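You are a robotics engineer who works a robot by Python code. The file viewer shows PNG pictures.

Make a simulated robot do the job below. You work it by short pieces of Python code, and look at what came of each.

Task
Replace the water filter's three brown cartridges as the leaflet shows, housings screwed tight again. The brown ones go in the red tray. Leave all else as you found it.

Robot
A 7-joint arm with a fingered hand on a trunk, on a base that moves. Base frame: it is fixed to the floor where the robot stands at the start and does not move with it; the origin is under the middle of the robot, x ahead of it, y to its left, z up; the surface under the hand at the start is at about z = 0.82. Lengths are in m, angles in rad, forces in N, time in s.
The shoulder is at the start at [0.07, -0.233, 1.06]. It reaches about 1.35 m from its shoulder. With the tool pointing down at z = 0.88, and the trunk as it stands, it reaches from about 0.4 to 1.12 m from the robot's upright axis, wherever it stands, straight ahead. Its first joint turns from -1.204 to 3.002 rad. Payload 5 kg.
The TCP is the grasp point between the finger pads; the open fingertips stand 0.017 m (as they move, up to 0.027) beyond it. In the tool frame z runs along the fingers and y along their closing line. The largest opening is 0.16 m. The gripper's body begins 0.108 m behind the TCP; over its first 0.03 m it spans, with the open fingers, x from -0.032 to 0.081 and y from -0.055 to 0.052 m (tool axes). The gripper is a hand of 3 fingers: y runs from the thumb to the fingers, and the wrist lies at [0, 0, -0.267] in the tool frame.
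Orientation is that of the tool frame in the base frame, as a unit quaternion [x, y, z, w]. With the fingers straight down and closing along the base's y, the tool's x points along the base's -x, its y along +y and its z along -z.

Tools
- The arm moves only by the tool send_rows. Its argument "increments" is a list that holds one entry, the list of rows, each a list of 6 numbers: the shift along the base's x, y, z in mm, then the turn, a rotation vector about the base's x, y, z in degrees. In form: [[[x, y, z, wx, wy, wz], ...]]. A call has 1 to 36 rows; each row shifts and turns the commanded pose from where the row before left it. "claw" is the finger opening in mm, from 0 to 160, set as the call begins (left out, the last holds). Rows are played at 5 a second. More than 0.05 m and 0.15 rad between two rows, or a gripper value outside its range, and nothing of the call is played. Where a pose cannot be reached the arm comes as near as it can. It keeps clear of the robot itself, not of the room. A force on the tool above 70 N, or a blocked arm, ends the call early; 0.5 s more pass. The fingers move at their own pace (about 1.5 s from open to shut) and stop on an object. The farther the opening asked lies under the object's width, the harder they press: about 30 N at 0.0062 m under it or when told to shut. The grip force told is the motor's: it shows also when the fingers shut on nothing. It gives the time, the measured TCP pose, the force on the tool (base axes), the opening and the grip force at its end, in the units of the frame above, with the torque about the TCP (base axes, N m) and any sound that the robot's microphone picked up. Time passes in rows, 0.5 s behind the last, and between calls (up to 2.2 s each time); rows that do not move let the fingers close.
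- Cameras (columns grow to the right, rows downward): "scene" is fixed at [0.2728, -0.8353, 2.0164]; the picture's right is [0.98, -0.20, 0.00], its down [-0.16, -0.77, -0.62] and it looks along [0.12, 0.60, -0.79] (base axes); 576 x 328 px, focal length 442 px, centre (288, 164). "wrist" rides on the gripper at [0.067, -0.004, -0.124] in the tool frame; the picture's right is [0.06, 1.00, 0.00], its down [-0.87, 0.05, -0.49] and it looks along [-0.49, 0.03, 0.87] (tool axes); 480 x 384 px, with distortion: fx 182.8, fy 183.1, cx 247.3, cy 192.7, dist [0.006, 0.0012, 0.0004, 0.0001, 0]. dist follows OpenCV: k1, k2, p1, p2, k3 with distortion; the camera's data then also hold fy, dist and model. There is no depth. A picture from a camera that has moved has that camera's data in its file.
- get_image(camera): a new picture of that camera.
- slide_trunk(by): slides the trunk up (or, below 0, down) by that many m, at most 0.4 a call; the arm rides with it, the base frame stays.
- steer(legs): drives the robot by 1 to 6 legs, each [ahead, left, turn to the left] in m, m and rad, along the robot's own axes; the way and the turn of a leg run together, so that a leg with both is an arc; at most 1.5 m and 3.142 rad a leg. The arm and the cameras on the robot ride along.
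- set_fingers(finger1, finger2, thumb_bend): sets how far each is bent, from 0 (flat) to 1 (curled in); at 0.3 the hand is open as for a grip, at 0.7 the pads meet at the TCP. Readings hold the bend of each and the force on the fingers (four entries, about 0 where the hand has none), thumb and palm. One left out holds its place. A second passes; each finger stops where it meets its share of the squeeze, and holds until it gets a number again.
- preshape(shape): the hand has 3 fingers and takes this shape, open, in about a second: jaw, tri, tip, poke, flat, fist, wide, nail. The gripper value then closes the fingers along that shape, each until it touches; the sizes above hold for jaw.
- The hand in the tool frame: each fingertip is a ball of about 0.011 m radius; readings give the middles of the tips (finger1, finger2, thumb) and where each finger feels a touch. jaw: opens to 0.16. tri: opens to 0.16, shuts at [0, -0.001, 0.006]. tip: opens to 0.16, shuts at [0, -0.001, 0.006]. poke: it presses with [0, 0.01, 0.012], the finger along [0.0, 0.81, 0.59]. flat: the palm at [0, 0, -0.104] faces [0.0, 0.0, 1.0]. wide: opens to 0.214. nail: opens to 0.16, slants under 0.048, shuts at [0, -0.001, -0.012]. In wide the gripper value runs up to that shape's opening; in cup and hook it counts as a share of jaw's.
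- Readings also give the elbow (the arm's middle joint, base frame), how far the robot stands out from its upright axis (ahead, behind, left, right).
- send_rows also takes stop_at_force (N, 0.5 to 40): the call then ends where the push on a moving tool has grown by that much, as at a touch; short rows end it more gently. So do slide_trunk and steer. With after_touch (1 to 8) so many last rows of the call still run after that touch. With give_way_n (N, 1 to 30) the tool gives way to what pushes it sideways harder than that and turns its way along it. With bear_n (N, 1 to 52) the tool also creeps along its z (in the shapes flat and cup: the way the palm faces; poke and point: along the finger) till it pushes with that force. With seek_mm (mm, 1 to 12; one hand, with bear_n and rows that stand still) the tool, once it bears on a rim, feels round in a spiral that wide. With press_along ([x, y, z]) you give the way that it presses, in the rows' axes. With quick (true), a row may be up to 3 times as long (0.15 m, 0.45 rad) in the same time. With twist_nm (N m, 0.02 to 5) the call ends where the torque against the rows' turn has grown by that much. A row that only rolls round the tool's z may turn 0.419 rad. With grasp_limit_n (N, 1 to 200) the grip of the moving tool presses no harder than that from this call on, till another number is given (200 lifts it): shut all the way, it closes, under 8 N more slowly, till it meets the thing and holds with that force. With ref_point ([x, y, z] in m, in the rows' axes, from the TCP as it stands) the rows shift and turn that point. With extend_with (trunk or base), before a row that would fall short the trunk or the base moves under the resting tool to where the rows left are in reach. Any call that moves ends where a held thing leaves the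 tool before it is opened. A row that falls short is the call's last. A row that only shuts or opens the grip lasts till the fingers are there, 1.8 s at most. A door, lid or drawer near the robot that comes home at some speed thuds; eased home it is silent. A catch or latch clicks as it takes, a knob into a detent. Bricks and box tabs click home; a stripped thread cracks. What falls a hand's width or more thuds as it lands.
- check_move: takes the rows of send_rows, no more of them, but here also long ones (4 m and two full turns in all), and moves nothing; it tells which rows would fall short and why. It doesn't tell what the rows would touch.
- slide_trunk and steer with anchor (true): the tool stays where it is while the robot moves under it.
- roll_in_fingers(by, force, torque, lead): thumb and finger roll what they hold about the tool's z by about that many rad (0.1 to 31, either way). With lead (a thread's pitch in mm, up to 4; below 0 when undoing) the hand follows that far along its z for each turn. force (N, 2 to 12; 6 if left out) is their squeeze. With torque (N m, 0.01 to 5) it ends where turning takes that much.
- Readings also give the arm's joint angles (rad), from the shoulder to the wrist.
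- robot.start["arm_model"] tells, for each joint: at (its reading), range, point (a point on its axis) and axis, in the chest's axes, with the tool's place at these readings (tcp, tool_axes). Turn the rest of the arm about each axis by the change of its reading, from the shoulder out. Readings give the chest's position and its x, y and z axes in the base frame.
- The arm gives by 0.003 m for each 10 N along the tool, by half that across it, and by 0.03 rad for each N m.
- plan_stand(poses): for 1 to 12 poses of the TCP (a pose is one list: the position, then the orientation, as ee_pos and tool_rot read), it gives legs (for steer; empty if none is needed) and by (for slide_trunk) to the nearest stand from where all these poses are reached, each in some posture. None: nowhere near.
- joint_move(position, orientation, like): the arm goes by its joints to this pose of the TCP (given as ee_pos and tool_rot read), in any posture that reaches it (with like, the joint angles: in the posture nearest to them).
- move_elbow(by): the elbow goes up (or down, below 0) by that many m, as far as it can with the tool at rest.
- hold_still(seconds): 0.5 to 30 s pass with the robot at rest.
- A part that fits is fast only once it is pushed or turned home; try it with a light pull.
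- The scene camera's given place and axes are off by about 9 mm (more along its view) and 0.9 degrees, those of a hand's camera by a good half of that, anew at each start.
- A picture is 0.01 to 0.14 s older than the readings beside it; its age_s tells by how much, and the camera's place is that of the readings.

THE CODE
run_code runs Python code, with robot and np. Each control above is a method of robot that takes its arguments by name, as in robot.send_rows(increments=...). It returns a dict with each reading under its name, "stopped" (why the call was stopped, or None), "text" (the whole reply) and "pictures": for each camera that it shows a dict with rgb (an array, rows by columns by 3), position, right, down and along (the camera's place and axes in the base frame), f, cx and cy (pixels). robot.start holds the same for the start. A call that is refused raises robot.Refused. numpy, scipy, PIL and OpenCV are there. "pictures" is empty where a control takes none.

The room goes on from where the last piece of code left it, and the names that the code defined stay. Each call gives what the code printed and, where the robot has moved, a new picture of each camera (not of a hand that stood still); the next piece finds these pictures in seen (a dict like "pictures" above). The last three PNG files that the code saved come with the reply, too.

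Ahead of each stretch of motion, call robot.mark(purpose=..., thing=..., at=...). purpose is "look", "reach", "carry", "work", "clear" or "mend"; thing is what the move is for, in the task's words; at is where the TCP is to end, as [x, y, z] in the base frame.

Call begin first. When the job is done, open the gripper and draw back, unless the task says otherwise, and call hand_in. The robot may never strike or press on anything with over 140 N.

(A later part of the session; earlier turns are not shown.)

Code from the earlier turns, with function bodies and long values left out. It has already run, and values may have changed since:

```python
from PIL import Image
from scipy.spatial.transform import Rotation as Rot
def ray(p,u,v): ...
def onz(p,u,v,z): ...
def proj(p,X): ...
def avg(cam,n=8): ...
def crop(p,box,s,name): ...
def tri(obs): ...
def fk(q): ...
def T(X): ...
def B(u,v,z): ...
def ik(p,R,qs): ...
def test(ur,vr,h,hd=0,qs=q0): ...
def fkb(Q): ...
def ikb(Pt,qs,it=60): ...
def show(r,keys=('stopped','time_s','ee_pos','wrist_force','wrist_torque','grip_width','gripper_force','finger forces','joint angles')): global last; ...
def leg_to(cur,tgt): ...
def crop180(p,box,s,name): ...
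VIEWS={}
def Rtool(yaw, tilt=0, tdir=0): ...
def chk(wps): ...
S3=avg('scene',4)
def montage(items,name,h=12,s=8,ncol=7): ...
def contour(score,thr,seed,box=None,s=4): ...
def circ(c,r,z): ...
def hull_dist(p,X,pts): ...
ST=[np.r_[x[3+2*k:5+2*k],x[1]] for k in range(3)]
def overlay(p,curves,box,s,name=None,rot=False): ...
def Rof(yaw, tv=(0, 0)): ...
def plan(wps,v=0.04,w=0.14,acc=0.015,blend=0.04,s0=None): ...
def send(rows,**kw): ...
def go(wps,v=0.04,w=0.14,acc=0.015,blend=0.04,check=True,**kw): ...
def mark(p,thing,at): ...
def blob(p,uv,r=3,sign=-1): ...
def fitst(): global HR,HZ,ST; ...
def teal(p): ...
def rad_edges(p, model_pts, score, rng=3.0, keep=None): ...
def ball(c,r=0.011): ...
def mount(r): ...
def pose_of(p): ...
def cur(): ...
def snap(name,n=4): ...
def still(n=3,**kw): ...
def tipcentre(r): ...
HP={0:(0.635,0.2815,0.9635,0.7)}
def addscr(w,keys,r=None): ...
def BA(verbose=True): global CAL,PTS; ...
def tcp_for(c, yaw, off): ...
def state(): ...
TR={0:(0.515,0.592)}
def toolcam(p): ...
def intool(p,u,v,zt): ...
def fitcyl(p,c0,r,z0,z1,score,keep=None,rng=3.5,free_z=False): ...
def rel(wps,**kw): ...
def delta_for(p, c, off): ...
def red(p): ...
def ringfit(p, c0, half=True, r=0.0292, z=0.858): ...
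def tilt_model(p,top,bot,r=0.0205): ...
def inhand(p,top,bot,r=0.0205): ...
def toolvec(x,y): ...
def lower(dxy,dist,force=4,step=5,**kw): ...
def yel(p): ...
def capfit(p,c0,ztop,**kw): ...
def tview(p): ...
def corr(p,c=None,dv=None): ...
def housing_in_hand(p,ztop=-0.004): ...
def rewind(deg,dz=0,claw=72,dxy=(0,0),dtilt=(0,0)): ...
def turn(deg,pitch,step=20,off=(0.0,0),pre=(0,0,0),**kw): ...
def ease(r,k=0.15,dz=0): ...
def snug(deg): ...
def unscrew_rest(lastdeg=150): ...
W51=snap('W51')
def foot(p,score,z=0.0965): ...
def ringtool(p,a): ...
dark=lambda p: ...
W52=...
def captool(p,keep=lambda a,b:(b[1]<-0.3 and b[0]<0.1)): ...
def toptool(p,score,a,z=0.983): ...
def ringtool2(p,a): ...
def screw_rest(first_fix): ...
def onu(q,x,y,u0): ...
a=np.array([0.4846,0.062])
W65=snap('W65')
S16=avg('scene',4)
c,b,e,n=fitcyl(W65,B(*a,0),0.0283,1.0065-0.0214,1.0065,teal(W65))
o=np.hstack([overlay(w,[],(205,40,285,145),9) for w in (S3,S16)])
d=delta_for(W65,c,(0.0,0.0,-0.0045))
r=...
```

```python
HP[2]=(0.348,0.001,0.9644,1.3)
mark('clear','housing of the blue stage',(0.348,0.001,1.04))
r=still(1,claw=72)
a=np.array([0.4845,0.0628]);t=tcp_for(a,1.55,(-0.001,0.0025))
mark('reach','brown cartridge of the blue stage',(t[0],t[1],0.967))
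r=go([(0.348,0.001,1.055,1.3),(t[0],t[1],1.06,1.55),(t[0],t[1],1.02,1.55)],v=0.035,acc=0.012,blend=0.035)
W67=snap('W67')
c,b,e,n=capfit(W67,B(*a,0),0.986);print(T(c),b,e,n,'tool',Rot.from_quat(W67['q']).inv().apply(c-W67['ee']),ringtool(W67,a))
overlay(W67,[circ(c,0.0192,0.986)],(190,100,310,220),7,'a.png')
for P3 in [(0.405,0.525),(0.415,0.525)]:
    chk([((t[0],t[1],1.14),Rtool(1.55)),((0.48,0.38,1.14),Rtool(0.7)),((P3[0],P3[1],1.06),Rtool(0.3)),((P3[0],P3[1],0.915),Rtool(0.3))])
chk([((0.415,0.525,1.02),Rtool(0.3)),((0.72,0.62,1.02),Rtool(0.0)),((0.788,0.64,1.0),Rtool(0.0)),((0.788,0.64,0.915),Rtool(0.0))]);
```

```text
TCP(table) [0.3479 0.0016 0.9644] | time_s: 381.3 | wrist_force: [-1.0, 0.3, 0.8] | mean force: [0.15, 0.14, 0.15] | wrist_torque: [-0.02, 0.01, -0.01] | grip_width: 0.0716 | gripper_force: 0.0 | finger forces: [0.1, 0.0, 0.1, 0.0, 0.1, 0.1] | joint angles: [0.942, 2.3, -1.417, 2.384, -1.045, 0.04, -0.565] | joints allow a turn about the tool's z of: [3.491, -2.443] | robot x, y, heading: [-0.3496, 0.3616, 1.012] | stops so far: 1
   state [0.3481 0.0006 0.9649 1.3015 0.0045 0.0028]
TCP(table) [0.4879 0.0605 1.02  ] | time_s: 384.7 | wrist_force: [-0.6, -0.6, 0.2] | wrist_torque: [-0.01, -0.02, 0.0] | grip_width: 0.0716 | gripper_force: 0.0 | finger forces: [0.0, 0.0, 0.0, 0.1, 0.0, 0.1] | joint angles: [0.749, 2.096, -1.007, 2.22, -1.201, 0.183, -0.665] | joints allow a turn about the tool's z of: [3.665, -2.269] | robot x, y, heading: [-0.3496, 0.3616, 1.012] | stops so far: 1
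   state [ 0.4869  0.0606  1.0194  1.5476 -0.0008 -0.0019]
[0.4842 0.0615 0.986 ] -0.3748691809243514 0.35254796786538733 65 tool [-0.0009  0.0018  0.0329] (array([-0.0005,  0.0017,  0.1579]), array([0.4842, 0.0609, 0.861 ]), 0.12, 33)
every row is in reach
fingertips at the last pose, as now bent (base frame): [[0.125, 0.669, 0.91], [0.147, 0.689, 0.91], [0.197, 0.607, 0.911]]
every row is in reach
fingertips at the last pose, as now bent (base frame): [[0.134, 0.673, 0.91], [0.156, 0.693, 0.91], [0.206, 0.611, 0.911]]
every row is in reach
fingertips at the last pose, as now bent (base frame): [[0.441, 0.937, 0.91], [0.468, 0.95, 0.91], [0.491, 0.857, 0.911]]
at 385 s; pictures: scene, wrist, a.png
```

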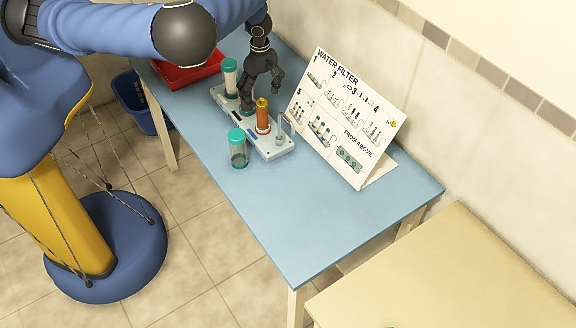

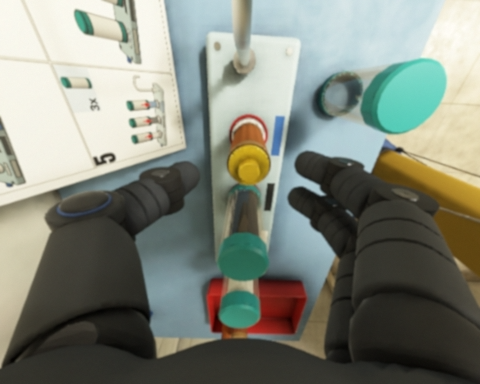

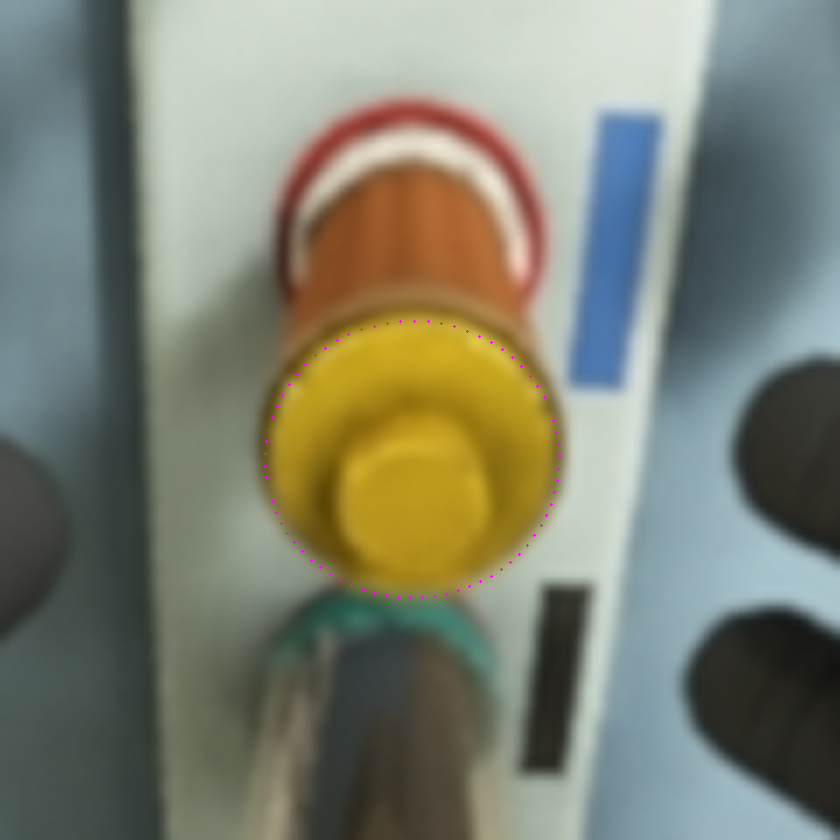

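```python
d=delta_for(W67,c,(-0.001,0.0025,-0.019));print(d)
r=rel([(d[0],d[1],-0.012),d],v=0.018,acc=0.007,blend=0.01,check=False,claw=58)
r=still(1,claw=22,grasp_limit_n=25)
if r['gripper_force']<12: r=still(2)
print(r['fingertips'],tipcentre(r))
W68=snap('W68');overlay(W68,[],(190,100,310,240),6,'a.png')
mark('carry','brown cartridge of the blue stage',(0.41,0.53,0.92))
s=state()
r=go([(s[0],s[1],1.15,1.55),(0.475,0.40,1.14,0.65),(0.41,0.53,1.06,0.3),(0.41,0.53,0.933,0.3)],v=0.038,acc=0.009,blend=[0.03,0.06,0.05])
if r:
    r=lower((0,0),22,force=2.5,step=4)
    W69=snap('W69');S17=avg('scene',4)
    overlay(S17,[],(140,10,300,180),6,'b.png')
```

```text
[ 0.0007 -0.0002 -0.0519]
TCP(table) [0.4872 0.0608 0.9672] | time_s: 386.3 | wrist_force: [-1.0, -0.9, 0.8] | wrist_torque: [-0.03, 0.01, -0.01] | grip_width: 0.0578 | gripper_force: 0.1 | finger forces: [0.0, 0.0, 0.0, 0.0, 0.0, 0.0] | joint angles: [0.747, 2.046, -1.107, 2.206, -1.134, 0.099, -0.668] | joints allow a turn about the tool's z of: [3.665, -2.269] | robot x, y, heading: [-0.3496, 0.3616, 1.012] | stops so far: 1
   state [ 0.488   0.061   0.9677  1.5467 -0.0011 -0.0024]
TCP(table) [0.487  0.0609 0.9668] | time_s: 387.4 | wrist_force: [-1.4, -0.7, -0.2] | mean force: [-0.24, -0.2, -0.02] | wrist_torque: [-0.01, 0.05, -0.02] | grip_width: 0.0338 | gripper_force: 25.3 | finger forces: [9.9, 10.5, 0.0, 0.0, 20.0, 0.0] | touch: [[0.0121, 0.0188, 0.0048], [-0.012, 0.0199, 0.0062], [-0.0014, -0.0175, 0.0035]] | joint angles: [0.747, 2.046, -1.108, 2.206, -1.134, 0.099, -0.67] | joints allow a turn about the tool's z of: [3.665, -2.269] | robot x, y, heading: [-0.3496, 0.3616, 1.012] | stops so far: 1
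   state [ 0.4879  0.0611  0.9672  1.5468 -0.002  -0.002 ]
[[0.0153, 0.0259, 0.0049], [-0.0147, 0.0268, 0.0057], [0.0004, -0.0259, 0.0043]] (array([-0.0004,  0.0024]), np.float64(0.02829043732913601))
TCP(table) [0.41   0.531  0.9321] | time_s: 392.8 | wrist_force: [0.4, 0.4, -0.5] | wrist_torque: [-0.01, 0.03, 0.02] | grip_width: 0.0327 | gripper_force: 25.3 | finger forces: [10.4, 11.6, 0.1, 0.0, 21.2, 0.0] | touch: [[0.012, 0.0194, 0.005], [-0.0119, 0.0206, 0.0055], [-0.0015, -0.0168, 0.0036]] | joint angles: [-0.892, 2.417, 0.532, 2.388, -0.857, -0.014, 1.702] | joints allow a turn about the tool's z of: [1.222, -4.712] | robot x, y, heading: [-0.3496, 0.3616, 1.012] | stops so far: 1
   state [ 0.4102  0.5316  0.9328  0.3015 -0.0031 -0.0013]
TCP(table) [0.4106 0.5302 0.9186] | time_s: 394.5 | wrist_force: [-0.4, -0.3, -0.4] | wrist_torque: [-0.01, 0.01, -0.01] | grip_width: 0.0335 | gripper_force: 24.8 | finger forces: [11.4, 11.9, 0.1, 0.0, 22.6, 0.0] | touch: [[0.0115, 0.0188, 0.005], [-0.0116, 0.0204, 0.0065], [-0.0014, -0.0167, 0.0047]] | joint angles: [-0.918, 2.419, 0.525, 2.381, -0.845, -0.04, 1.693] | joints allow a turn about the tool's z of: [1.222, -4.712] | robot x, y, heading: [-0.3496, 0.3616, 1.012] | stops so far: 1 | stopped in row 6: the force on the tool changed by as much as was asked; the commanded pose now lies on the row's line, as far along as the tool got
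   state [ 0.4103  0.5298  0.9188  0.3005 -0.0018  0.0017]
at 395 s; pictures: scene, wrist, a.png, b.png
```

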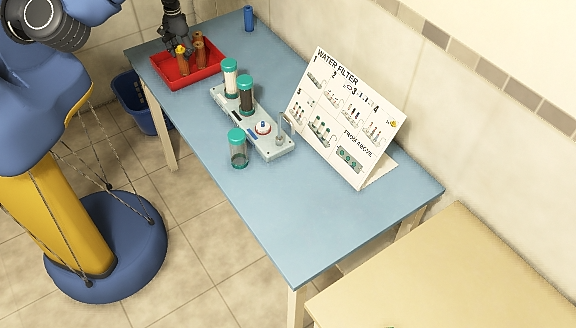

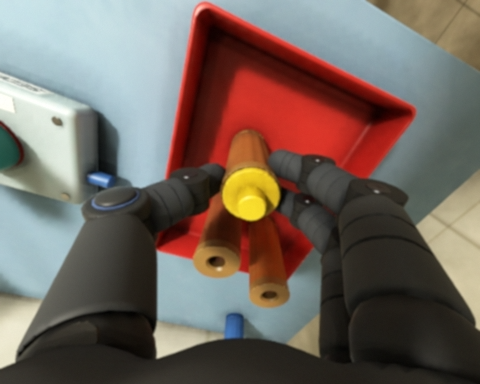

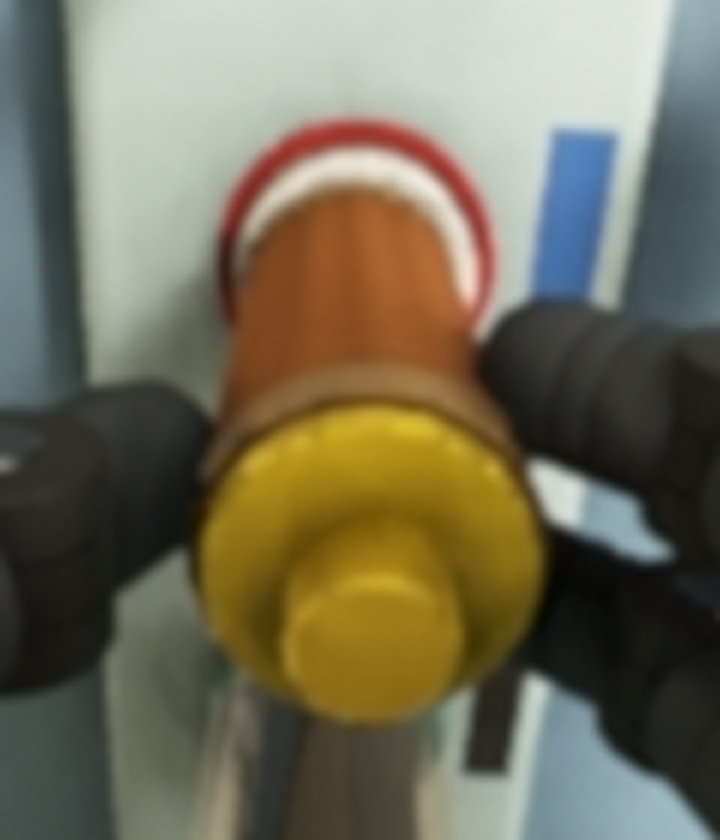

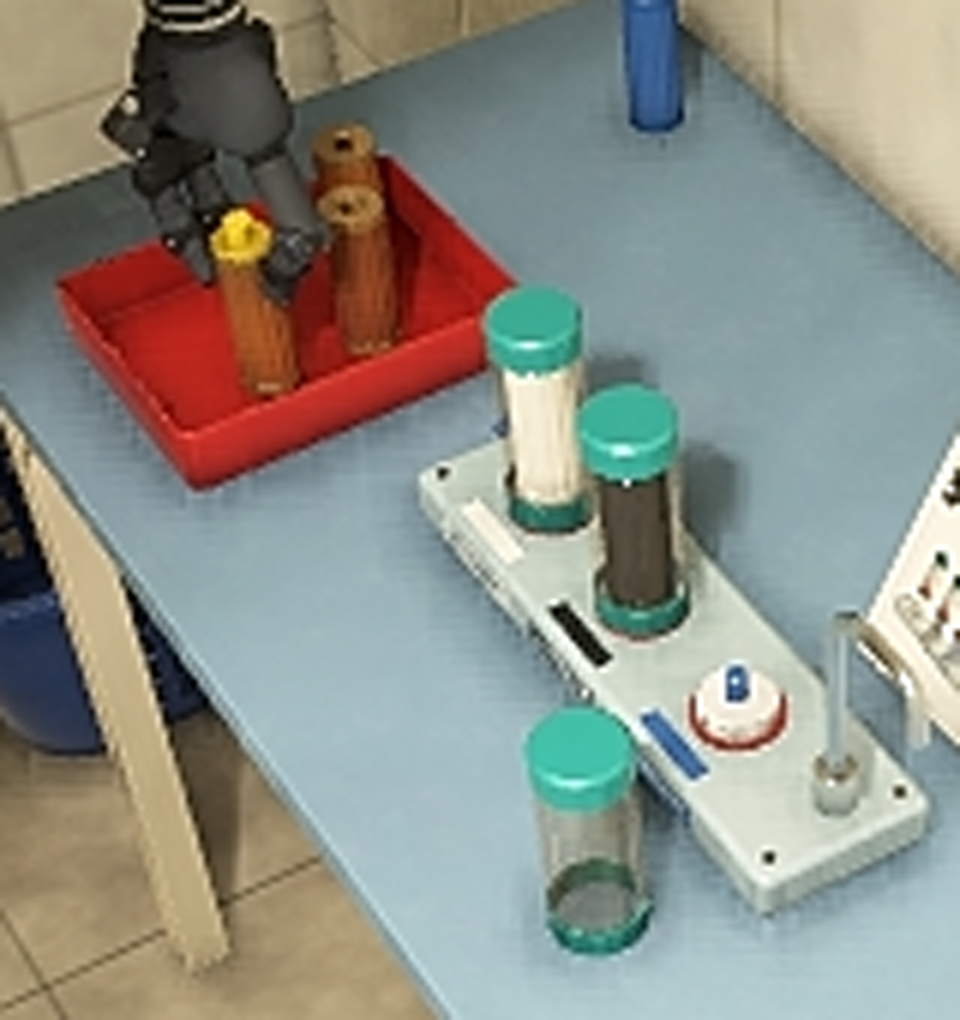

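```python
TR[2]=(0.4104,0.530,0.9187,0.3)
mark('clear','brown cartridge of the blue stage',(0.41,0.53,1.0))
r=still(1,claw=57)
t=tcp_for((0.787,0.642),-0.03,(-0.001,0.0028))
mark('reach','new blue cartridge',(t[0],t[1],0.917))
r=go([(0.4104,0.530,1.01,0.3),(0.71,0.62,1.02,0.02),(t[0]-0.003,t[1],1.0,-0.03),(t[0]-0.003,t[1],0.965,-0.03)],v=0.038,acc=0.011,blend=0.035)
W70=snap('W70');S17=avg('scene',4)
def blu(p):
    a=p['rgb'].astype(float);return -(a[...,0]+a[...,1])/2
c,b,e,n=fitcyl(W70,B(0.787,0.642,0),0.0205,0.821,0.932,blu(W70),rng=6,free_z=True);print(T(c),b,e,n,'tool',Rot.from_quat(W70['q']).inv().apply(c-W70['ee']))
overlay(W70,[circ(c,0.0205,c[2]),circ(c,0.008,c[2]),circ(c,0.0205,c[2]-0.111)],(200,100,310,210),8,'a.png');
```

```text
TCP(table) [0.4098 0.5314 0.919 ] | time_s: 395.7 | wrist_force: [0.2, 0.7, 0.0] | mean force: [0.15, -0.17, 0.17] | wrist_torque: [-0.02, 0.02, 0.0] | grip_width: 0.0575 | gripper_force: 0.1 | finger forces: [0.1, 0.1, 0.0, 0.1, 0.0, 0.0] | joint angles: [-0.92, 2.421, 0.525, 2.381, -0.845, -0.04, 1.695] | joints allow a turn about the tool's z of: [1.222, -4.712] | robot x, y, heading: [-0.3496, 0.3616, 1.012] | stops so far: 1
   state [ 0.4099  0.5316  0.919   0.3022 -0.0026  0.001 ]
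TCP(table) [0.7837 0.6382 0.9617] | time_s: 399.6 | wrist_force: [0.5, 0.9, 0.5] | wrist_torque: [-0.02, -0.01, 0.02] | grip_width: 0.0572 | gripper_force: 0.0 | finger forces: [0.0, 0.0, 0.0, 0.0, 0.1, 0.0] | joint angles: [-1.079, 2.559, 0.599, 1.452, -0.934, 0.468, 1.463] | joints allow a turn about the tool's z of: [1.571, -4.363] | robot x, y, heading: [-0.3496, 0.3616, 1.012] | stops so far: 1
   state [ 0.7841  0.6379  0.9623 -0.0317  0.0022 -0.0053]
[0.7911 0.6451 0.9318] 0.0626277109439663 1.8254113224472108 81 tool [-0.0062  0.0078  0.0311]
at 400 s; pictures: scene, wrist, a.png
```

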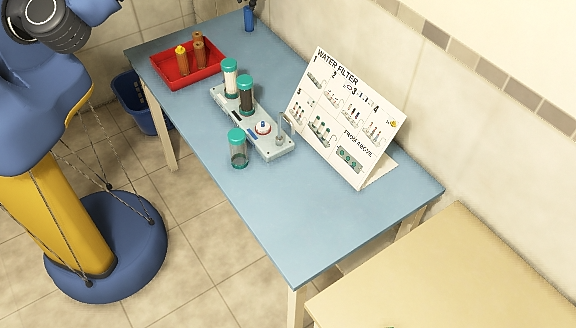

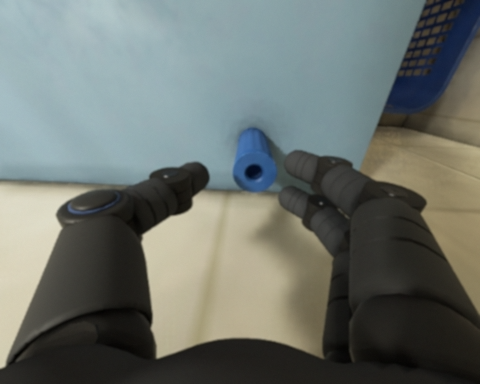

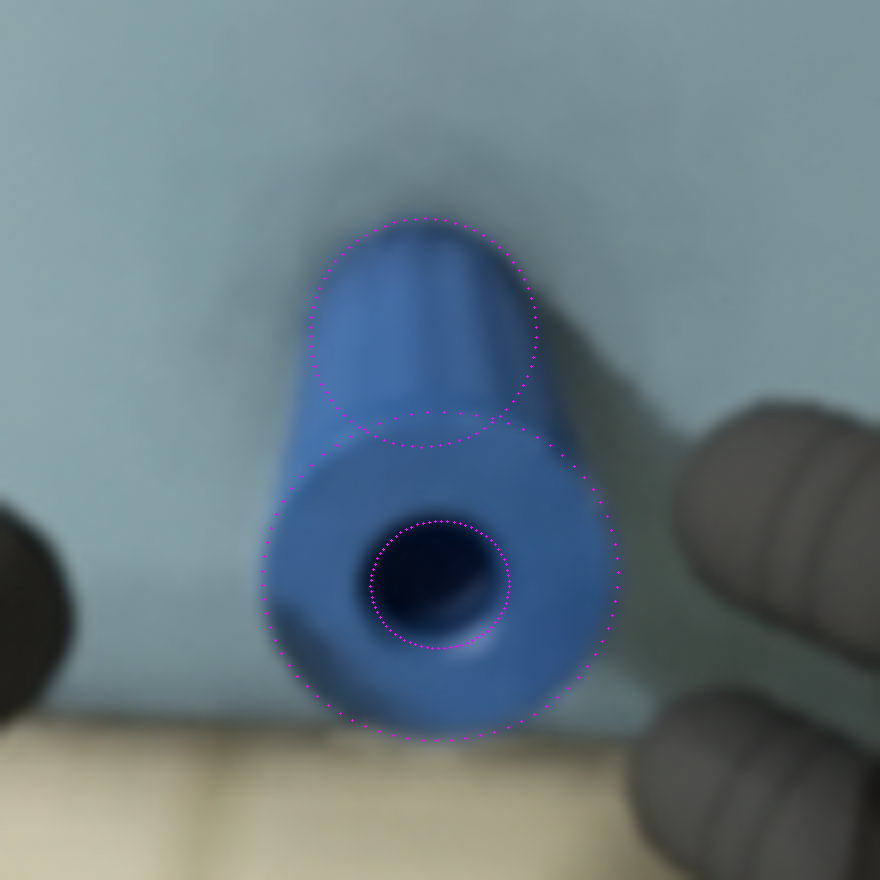

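```python
d=delta_for(W70,c,(-0.001,0.0033,-0.015));print(d)
r=rel([(d[0],d[1],-0.012),d],v=0.018,acc=0.007,blend=0.01,check=True)
if r:
    W71=snap('W71')
    c2,b,e,n=fitcyl(W71,c,0.0205,0.821,0.932,blu(W71),rng=3);tl=Rot.from_quat(W71['q']).inv().apply(c2-W71['ee']);print('tool',tl,e)
    overlay(W71,[circ(c2,0.0205,c2[2])],(200,100,310,240),6,'a.png')
```

```text
[ 0.0054  0.0042 -0.0462]
TCP(table) [0.789  0.6419 0.9193] | time_s: 401.0 | wrist_force: [-0.1, 0.6, -0.3] | wrist_torque: [-0.01, -0.01, 0.01] | grip_width: 0.0572 | gripper_force: 0.0 | finger forces: [0.1, 0.0, 0.1, 0.0, 0.0, 0.0] | joint angles: [-1.154, 2.555, 0.621, 1.419, -0.908, 0.429, 1.456] | joints allow a turn about the tool's z of: [0.0, 0.0] | robot x, y, heading: [-0.3496, 0.3616, 1.012] | stops so far: 1
   state [ 0.7889  0.6419  0.9191 -0.0315  0.006   0.0028]
tool [-0.0008  0.0047 -0.0131] 0.9124242394396123
at 401 s; pictures: scene, wrist, a.png
```

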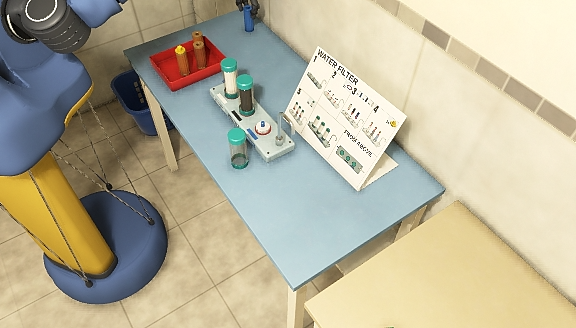

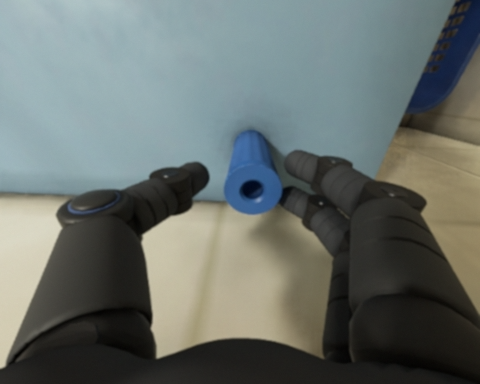

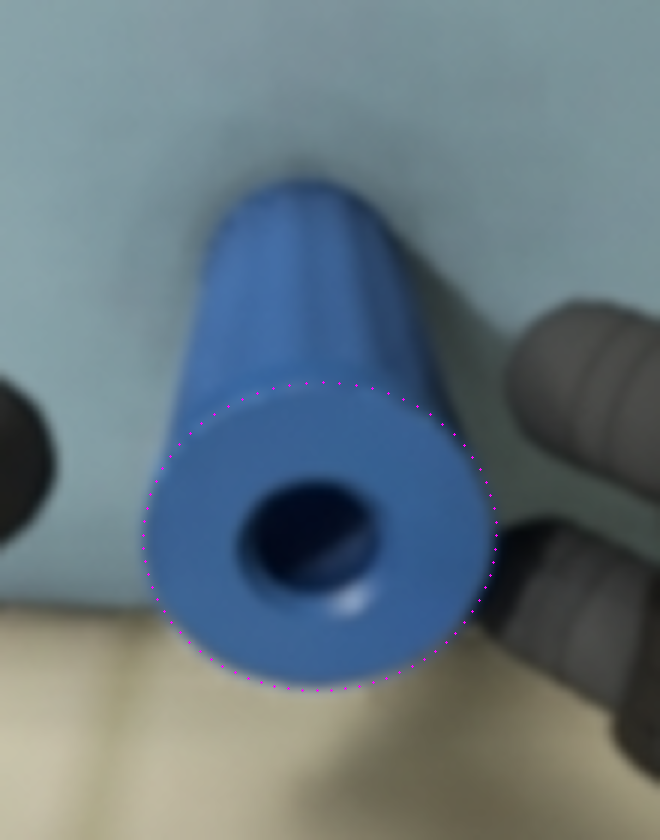

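```python
r=still(1,claw=22,grasp_limit_n=25)
if r['gripper_force']<12: r=still(2)
print(r['fingertips'],tipcentre(r))
W72=snap('W72')
a=np.array([0.4843,0.062]);t=tcp_for(a,1.55,(-0.001,0.003));s=state()
mark('carry','new blue cartridge',(t[0],t[1],0.97))
if r['gripper_force']>12:
    r=go([(s[0]-0.004,s[1]-0.004,0.975,-0.03),(0.64,0.42,1.13,0.6),(t[0]+0.01,t[1]+0.02,1.15,1.5),(t[0],t[1],1.09,1.55),(t[0],t[1],1.008,1.55)],v=0.042,acc=0.011,blend=[0.04,0.1,0.04,0.02])
    W73=snap('W73');S18=avg('scene',4)
    f=foot(W73,blu(W73),0.098);g=ringtool(W73,a);print(f,g)
    o=np.hstack([overlay(w,[],(205,105,295,230),6) for w in (W51,W72,W73)]);Image.fromarray(o).save('a.png')
    overlay(S18,[],(225,70,295,160),11,'b.png')
```

```text
TCP(table) [0.7897 0.6403 0.9186] | time_s: 402.3 | wrist_force: [0.1, 0.1, -0.3] | mean force: [-0.01, 0.02, -0.02] | wrist_torque: [-0.01, -0.02, -0.03] | grip_width: 0.0328 | gripper_force: 25.1 | finger forces: [10.1, 11.6, 0.0, 0.0, 20.7, 0.1] | touch: [[0.0122, 0.0174, 0.006], [-0.013, 0.0192, 0.0061], [-0.0031, -0.0186, 0.0039]] | joint angles: [-1.154, 2.553, 0.621, 1.419, -0.908, 0.428, 1.456] | joints allow a turn about the tool's z of: [0.0, 0.0] | robot x, y, heading: [-0.3496, 0.3616, 1.012] | stops so far: 1
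   state [ 0.7899  0.6406  0.9188 -0.0305  0.0039  0.0016]
[[0.0144, 0.0253, 0.0049], [-0.0146, 0.0273, 0.0063], [-0.0006, -0.0259, 0.0038]] (array([-0.0018,  0.0022]), np.float64(0.028160850234775395))
TCP(table) [0.4863 0.0612 1.007 ] | time_s: 407.5 | wrist_force: [0.1, 0.1, -0.4] | wrist_torque: [0.01, 0.02, 0.02] | grip_width: 0.0325 | gripper_force: 24.9 | finger forces: [9.8, 11.9, 0.0, 0.0, 20.7, 0.0] | touch: [[0.0114, 0.0181, 0.0063], [-0.0129, 0.0183, 0.006], [-0.0017, -0.0184, 0.0042]] | joint angles: [0.497, 2.175, -0.951, 2.231, -0.976, 0.195, -0.632] | joints allow a turn about the tool's z of: [3.665, -2.443] | robot x, y, heading: [-0.3496, 0.3616, 1.012] | stops so far: 1
   state [ 0.4869  0.0613  1.0078  1.5449 -0.0004 -0.0043]
(array([-0.0015,  0.0025,  0.096 ]), 0.49, 22) (array([-0.0008,  0.0013,  0.1476]), array([0.4862, 0.0616, 0.861 ]), 0.18, 35)
at 408 s; pictures: scene, wrist, a.png, b.png
```

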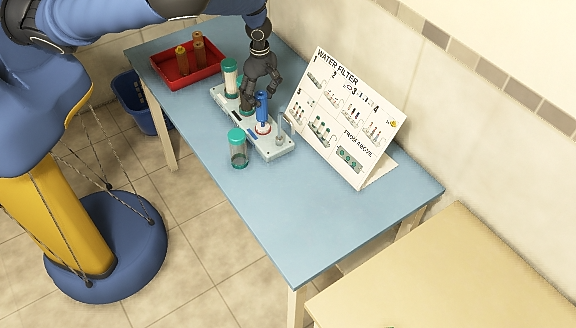

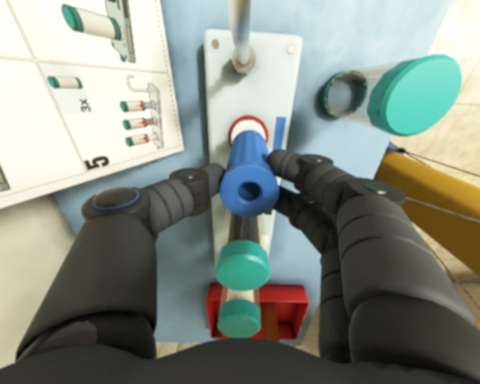

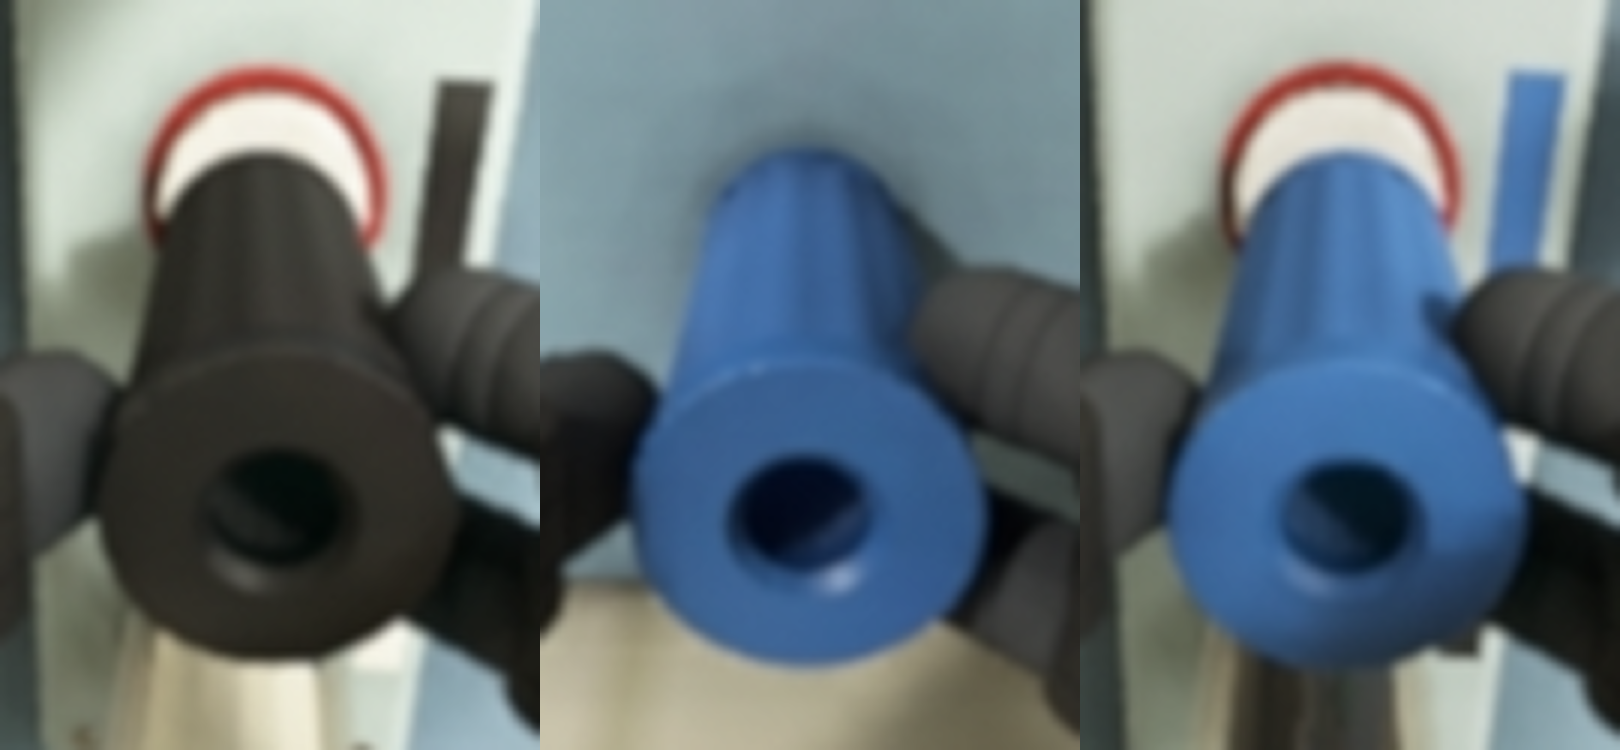

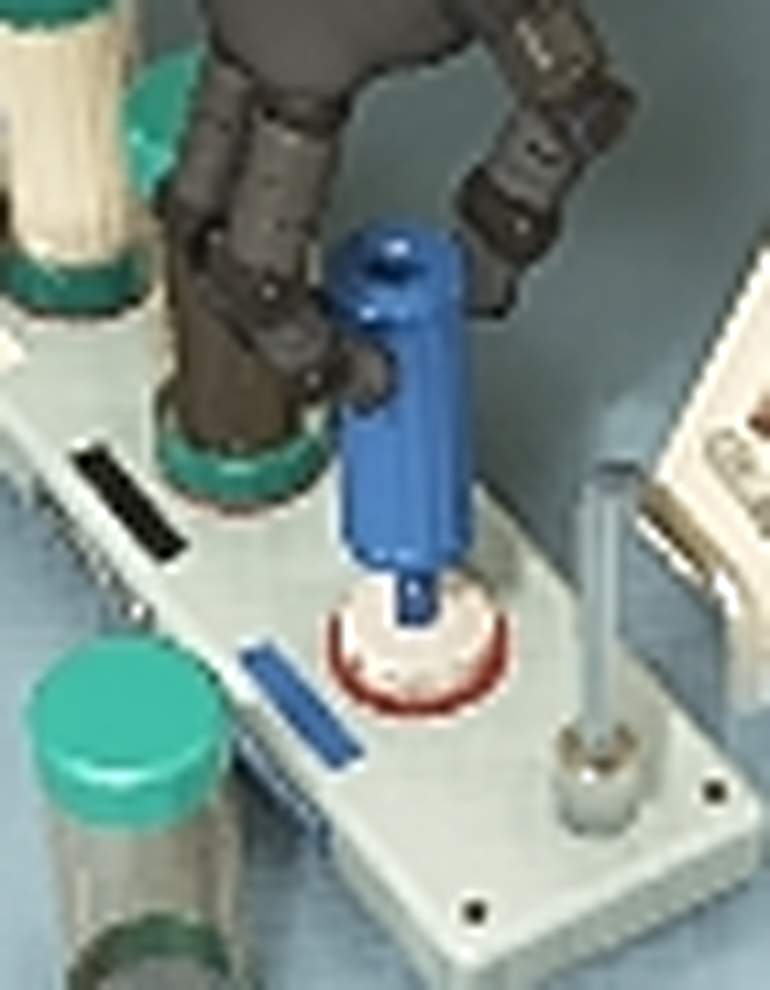

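```python
mark('work','seat the new blue cartridge',(0.487,0.061,0.969))
r=lower(toolvec(0.0004,-0.0012),46,force=7)
W74=snap('W74');S18=avg('scene',4)
print(foot(W74,blu(W74),0.098),ringtool(W74,a),ringtool(W68,a))
o=np.hstack([overlay(w,[],(205,105,295,230),6) for w in (W52,W68,W74)]);Image.fromarray(o).save('a.png')
overlay(S18,[],(225,70,295,160),11,'b.png');
```

```text
TCP(table) [0.4876 0.0607 0.9685] | time_s: 410.1 | wrist_force: [-0.3, -0.9, 1.4] | wrist_torque: [-0.03, -0.01, -0.01] | grip_width: 0.0325 | gripper_force: 25.1 | finger forces: [10.2, 13.1, 0.0, 0.0, 21.5, 0.1] | touch: [[0.0122, 0.0174, 0.0061], [-0.0127, 0.0192, 0.0058], [-0.0025, -0.0185, 0.0045]] | joint angles: [0.483, 2.126, -1.004, 2.217, -0.939, 0.133, -0.639] | joints allow a turn about the tool's z of: [3.665, -2.443] | robot x, y, heading: [-0.3496, 0.3616, 1.012] | stops so far: 1 | stopped in row 10: the force on the tool changed by as much as was asked; the commanded pose now lies on the row's line, as far along as the tool got
   state [ 0.4878  0.0612  0.9685  1.545   0.0001 -0.0034]
(array([-0.0016,  0.0028,  0.096 ]), 0.29, 22) (array([-0.0016,  0.0026,  0.1076]), array([0.4853, 0.0629, 0.861 ]), 0.07, 40) (array([-0.0008,  0.0026,  0.1067]), array([0.4859, 0.0619, 0.861 ]), 0.09, 40)
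at 410 s; pictures: scene, wrist, a.png, b.png
```

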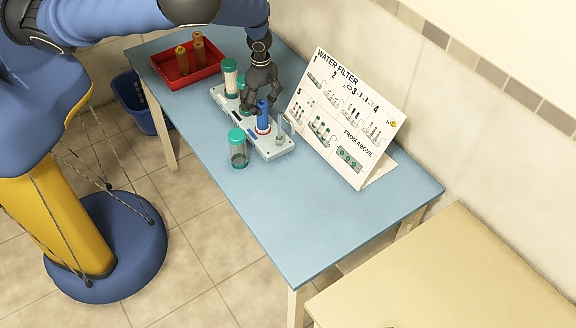

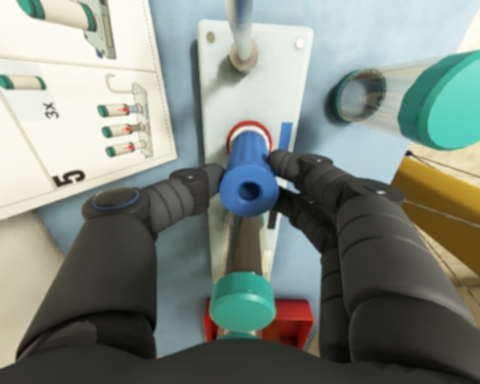

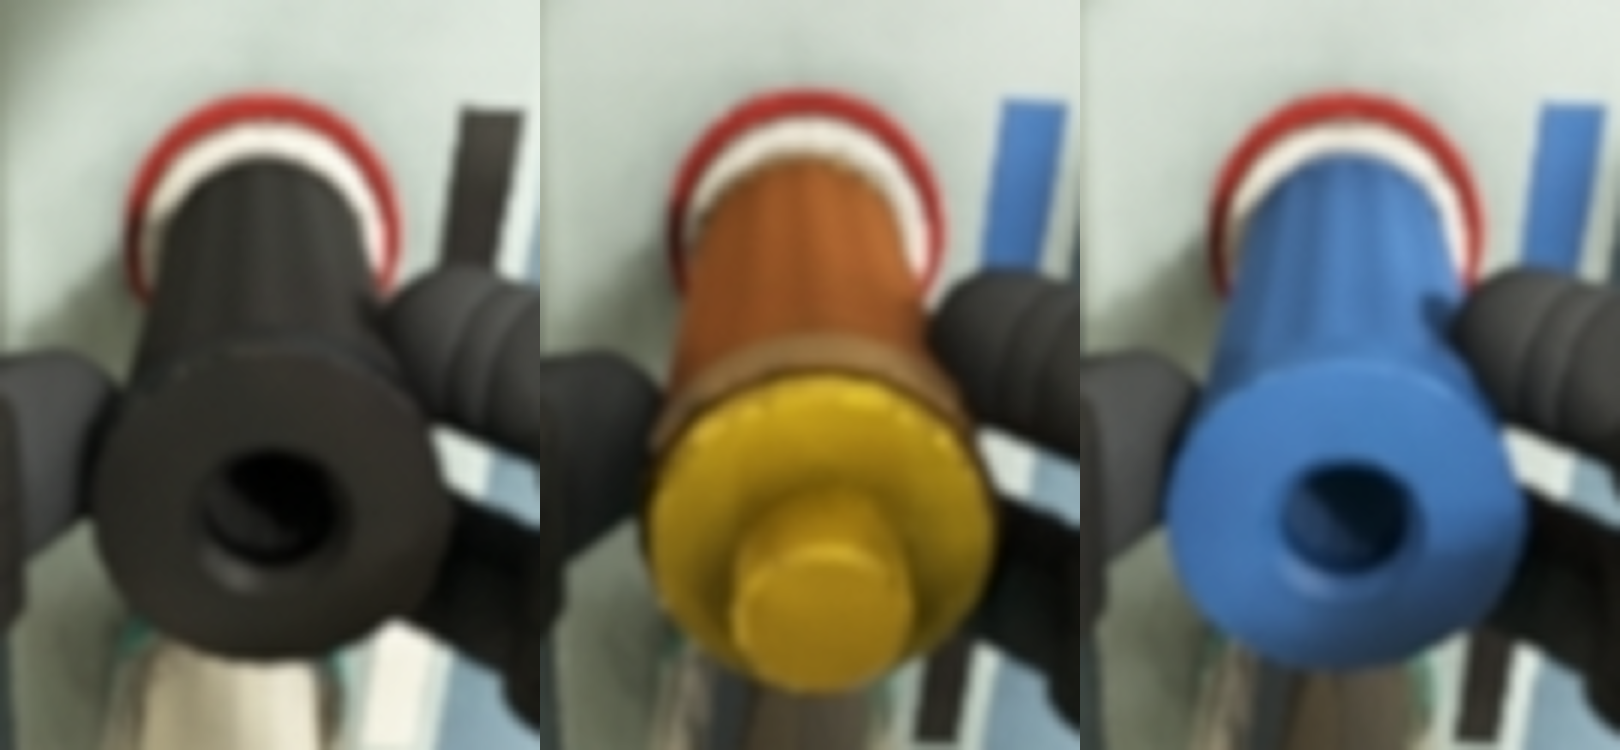

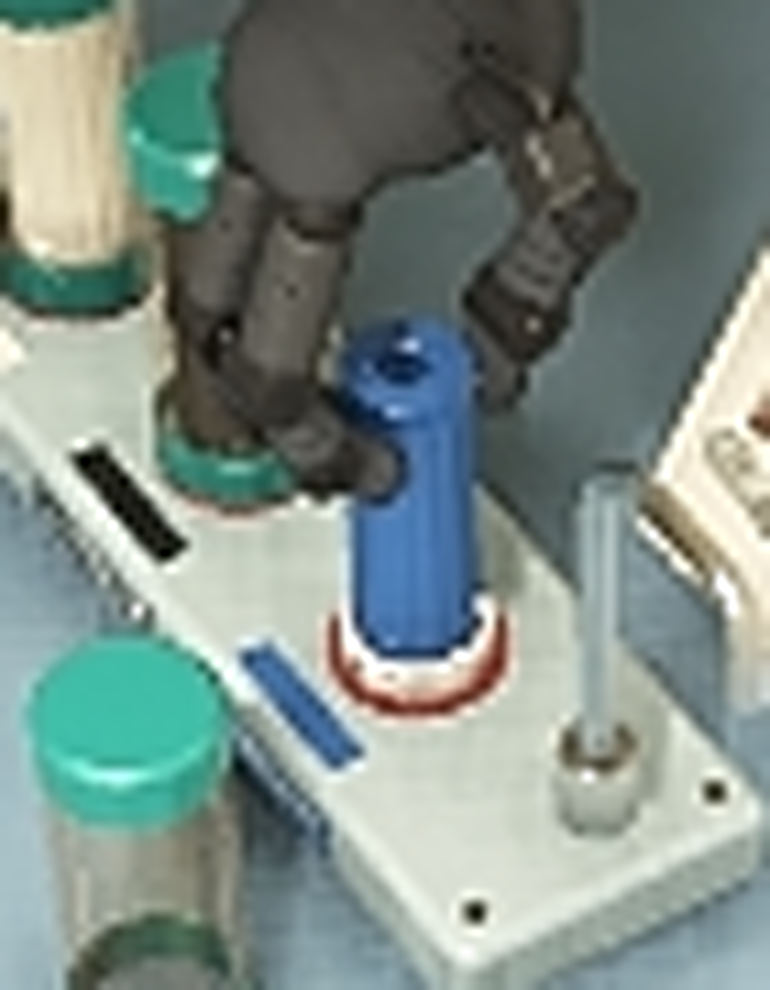

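```python
print(state())
print(a, HP)
```

```text
[ 0.4878  0.0612  0.9685  1.545   0.0001 -0.0034]
[0.4843 0.062 ] {0: (0.635, 0.2815, 0.9635, 0.7), 1: (0.6355, 0.276, 0.9605, 2.0), 2: (0.348, 0.001, 0.9644, 1.3)}
at 410 s; pictures: none, as the robot has not moved
```

```python
t=tcp_for((0.410,0.533),0.3,(-0.001,0.0045))
mark('clear','blue cartridge',(0.4878,0.0612,1.07))
r=still(1,claw=55)
mark('reach','yellow cap on the brown cartridge',(t[0],t[1],0.99))
r=go([(0.4878,0.0612,1.08,1.545),(0.48,0.30,1.085,0.9),(t[0]+0.01,t[1]-0.03,1.07,0.35),(t[0],t[1],0.99,0.3)],claw=45)
p=snap('cap3_hover')
c,b,e,n=capfit(p,B(0.410,0.533,0),0.938);print(T(c),b,e,n)
overlay(p,[circ(c,0.0192,0.938),circ(c,0.0192,0.935)],(140,60,360,280),5,'o.png')
```

```text
TCP(table) [0.4875 0.0609 0.9684] | time_s: 411.4 | wrist_force: [0.2, 0.2, 0.2] | mean force: [0.1, -0.22, 0.43] | wrist_torque: [0.0, -0.01, 0.03] | grip_width: 0.0554 | gripper_force: 0.0 | finger forces: [0.1, 0.0, 0.0, 0.1, 0.0, 0.1] | joint angles: [0.483, 2.126, -1.004, 2.218, -0.939, 0.131, -0.637] | joints allow a turn about the tool's z of: [3.665, -2.443] | robot x, y, heading: [-0.3496, 0.3616, 1.012] | stops so far: 1
   state [ 0.4877  0.0614  0.9684  1.545   0.0003 -0.0037]
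TCP(table) [0.4095 0.5279 0.9899] | time_s: 415.8 | wrist_force: [0.8, -0.6, 0.4] | wrist_torque: [0.0, -0.01, -0.02] | grip_width: 0.0434 | gripper_force: 0.1 | finger forces: [0.0, 0.0, 0.1, 0.0, 0.0, 0.0] | joint angles: [-0.785, 2.377, 0.578, 2.417, -0.932, 0.091, 1.716] | joints allow a turn about the tool's z of: [1.222, -4.712] | robot x, y, heading: [-0.3496, 0.3616, 1.012] | stops so far: 1
   state [ 0.41    0.5279  0.9905  0.2996  0.0005 -0.0018]
[0.4108 0.5321 0.938 ] 0.060766853927456926 1.3150671851167095 59
at 416 s; pictures: scene, wrist, o.png
```

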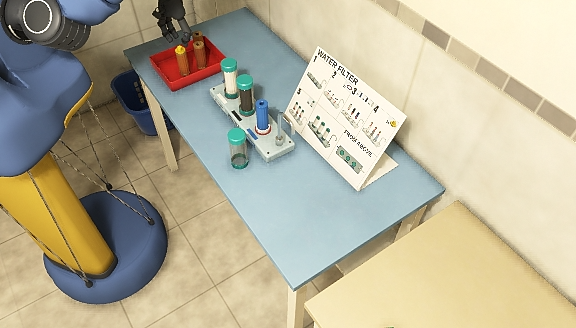

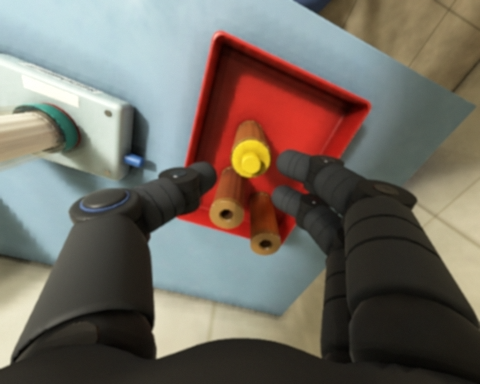

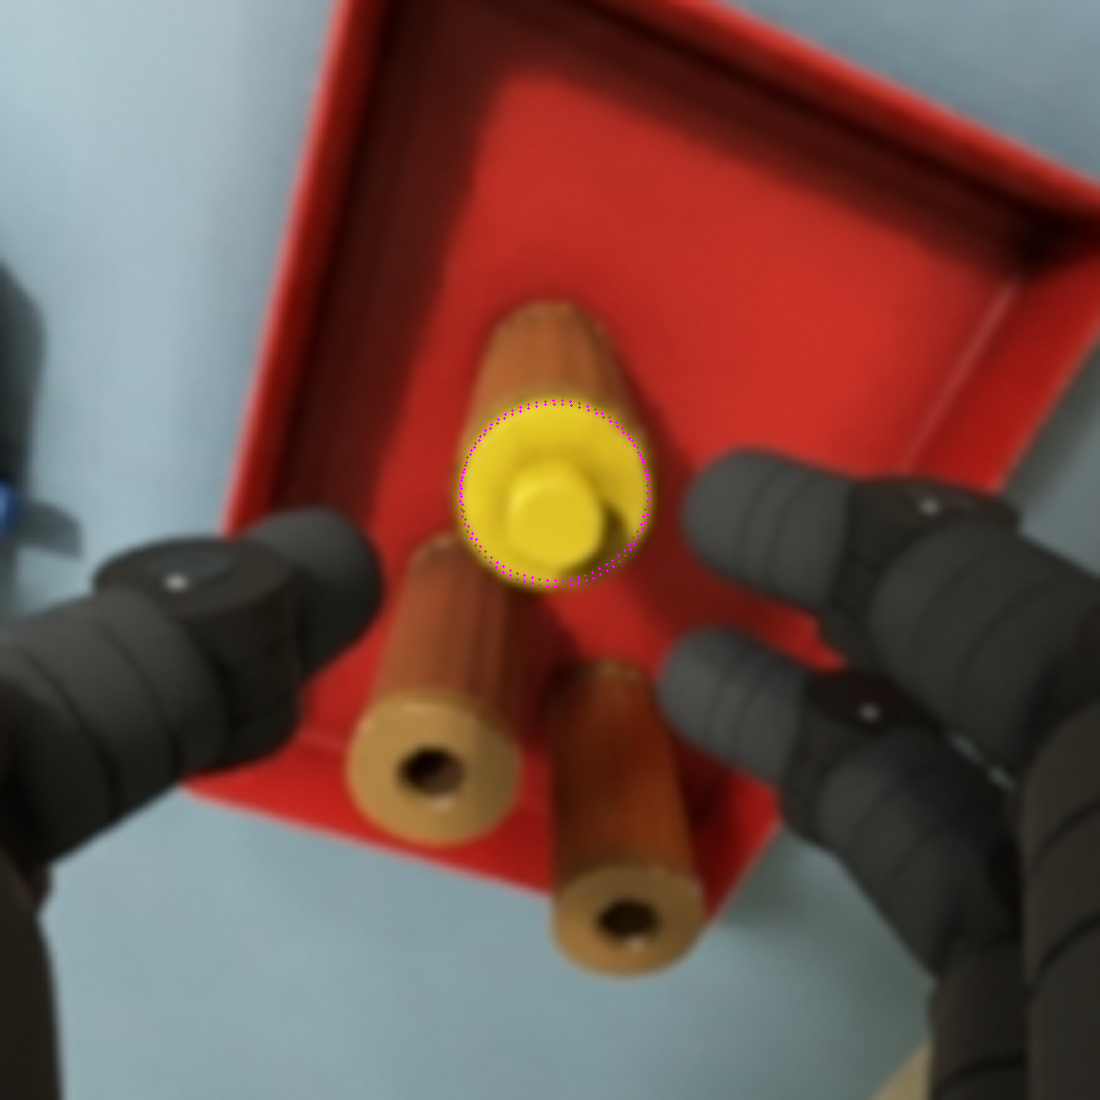

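```python
c2,b,e,n=capfit(p,c,0.938,rng=2.5);print(T(c2),b,e,n)
d=delta_for(p,c2,(-0.0007,0.0043,0.0205));print(d)
s=state();mark('reach','yellow cap on the brown cartridge',s[:3]+d)
r=rel([d],v=0.014,acc=0.006,check=False,claw=27)
r=still(5,claw=0,grasp_limit_n=14)
p=snap('cap3_grip');print(captool(p))
```

```text
[0.4108 0.5322 0.938 ] 0.08734178822097254 0.9217219047134313 59
[ 0.0009 -0.0001 -0.0327]
TCP(table) [0.4101 0.528  0.9569] | time_s: 417.1 | wrist_force: [-0.2, -0.1, -0.5] | wrist_torque: [0.0, 0.01, -0.01] | grip_width: 0.026 | gripper_force: 0.0 | finger forces: [0.0, 0.0, 0.0, 0.1, 0.0, 0.1] | joint angles: [-0.852, 2.389, 0.562, 2.403, -0.902, 0.026, 1.707] | joints allow a turn about the tool's z of: [1.222, -4.712] | robot x, y, heading: [-0.3496, 0.3616, 1.012] | stops so far: 1
   state [ 0.4104  0.5285  0.9571  0.3008  0.0018 -0.0015]
TCP(table) [0.41   0.5281 0.9574] | time_s: 418.9 | wrist_force: [-1.1, 0.8, 1.2] | mean force: [-0.29, 0.34, 0.82] | wrist_torque: [0.05, 0.01, 0.01] | grip_width: 0.0145 | gripper_force: 14.6 | finger forces: [7.3, 7.5, 0.0, 0.0, 14.4, 0.0] | touch: [[0.0094, 0.0163, 0.0184], [-0.0098, 0.0159, 0.0192], [0.0001, -0.0111, 0.0088]] | joint angles: [-0.852, 2.389, 0.562, 2.403, -0.902, 0.026, 1.707] | joints allow a turn about the tool's z of: [1.222, -4.712] | robot x, y, heading: [-0.3496, 0.3616, 1.012] | stops so far: 1
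   state [ 0.4104  0.5286  0.9576  0.301   0.0014 -0.0002]
(array([-0.0021, -0.0014,  0.0205]), 0.14, 14)
at 419 s; pictures: scene, wrist
```

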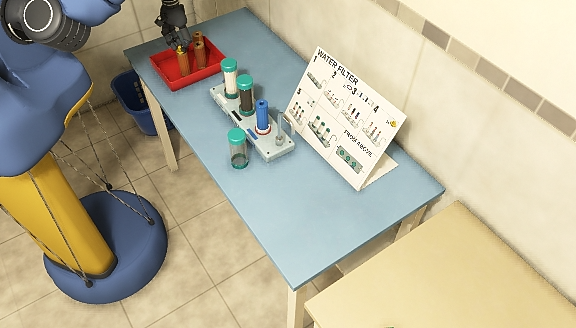

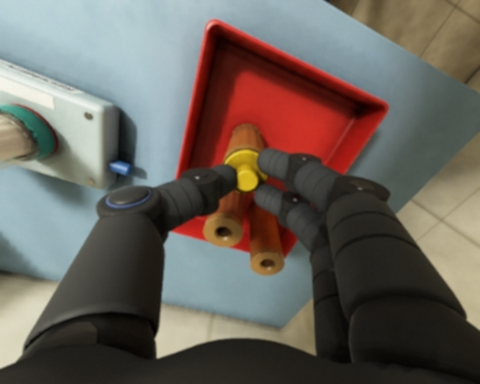

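```python
overlay(p,[],(195,110,305,220),9,'o.png')
print(r['text'])
print([k for k in VIEWS])
```

```text
time_s: 418.9
ee_pos: [0.1681, 0.6471, 0.9574]
tool_rot: [-0.345, 0.938, -0.001, 0.0]
wrist_force: [-1.1, 0.8, 1.2]
mean force: [-0.29, 0.34, 0.82]
wrist_torque: [0.05, 0.01, 0.01]
grip_width: 0.0145
gripper_force: 14.6
shape: jaw
bend: [0.66, 0.66, 0.66]
finger forces: [7.3, 7.5, 0.0, 0.0, 14.4, 0.0]
fingertips: [[0.0154, 0.0179, 0.0076], [-0.015, 0.0174, 0.0072], [-0.0002, -0.0177, 0.0048]]
touch: [[0.0094, 0.0163, 0.0184], [-0.0098, 0.0159, 0.0192], [0.0001, -0.0111, 0.0088]]
joint angles: [-0.852, 2.389, 0.562, 2.403, -0.902, 0.026, 1.707]
elbow: [0.3752, 0.3919, 1.5826]
joints allow a turn about the tool's z of: [1.222, -4.712]
trunk travel left (down, up): [-0.72, 0.22]
robot x, y, heading: [-0.3496, 0.3616, 1.012]
stands out: [0.576, 0.28, 0.28, 0.706]
chest position: [-0.3427, 0.3599, 1.3293]
chest axes: [[0.5274, 0.8496, -0.0035], [-0.8496, 0.5274, 0.0043], [0.0055, 0.0007, 1.0]]
stops so far: 1
['W1', 'W2', 'W3', 'S', 'W4', 'W5', 'W6', 'W7', 'W8', 'W9', 'W10', 'W11', 'W12', 'W13', 'W14', 'W15', 'W16', 'W17', 'W18', 'W19', 'W20', 'W21', 'W22', 'W23', 'W24', 'W25', 'W26', 'W27', 'W28', 'W29', 'W30', 'W31', 'W32', 'W33', 'W34', 'W35', 'W36', 'W37', 'W38', 'W39', 'W40', 'W41', 'W42', 'W43', 'W44', 'W45', 'W46', 'W47', 'W48', 'W49', 'W50', 'W51', 'W52', 'W53', 'W54', 'W55', 'W56', 'W57', 'W58', 'W59', 'W60', 'W61', 'W62', 'W63', 'W64', 'W65', 'W66', 'W67', 'W68', 'W69', 'W70', 'W71', 'W72', 'W73', 'W74', 'cap3_hover', 'cap3_grip']
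at 419 s; pictures: o.png
```

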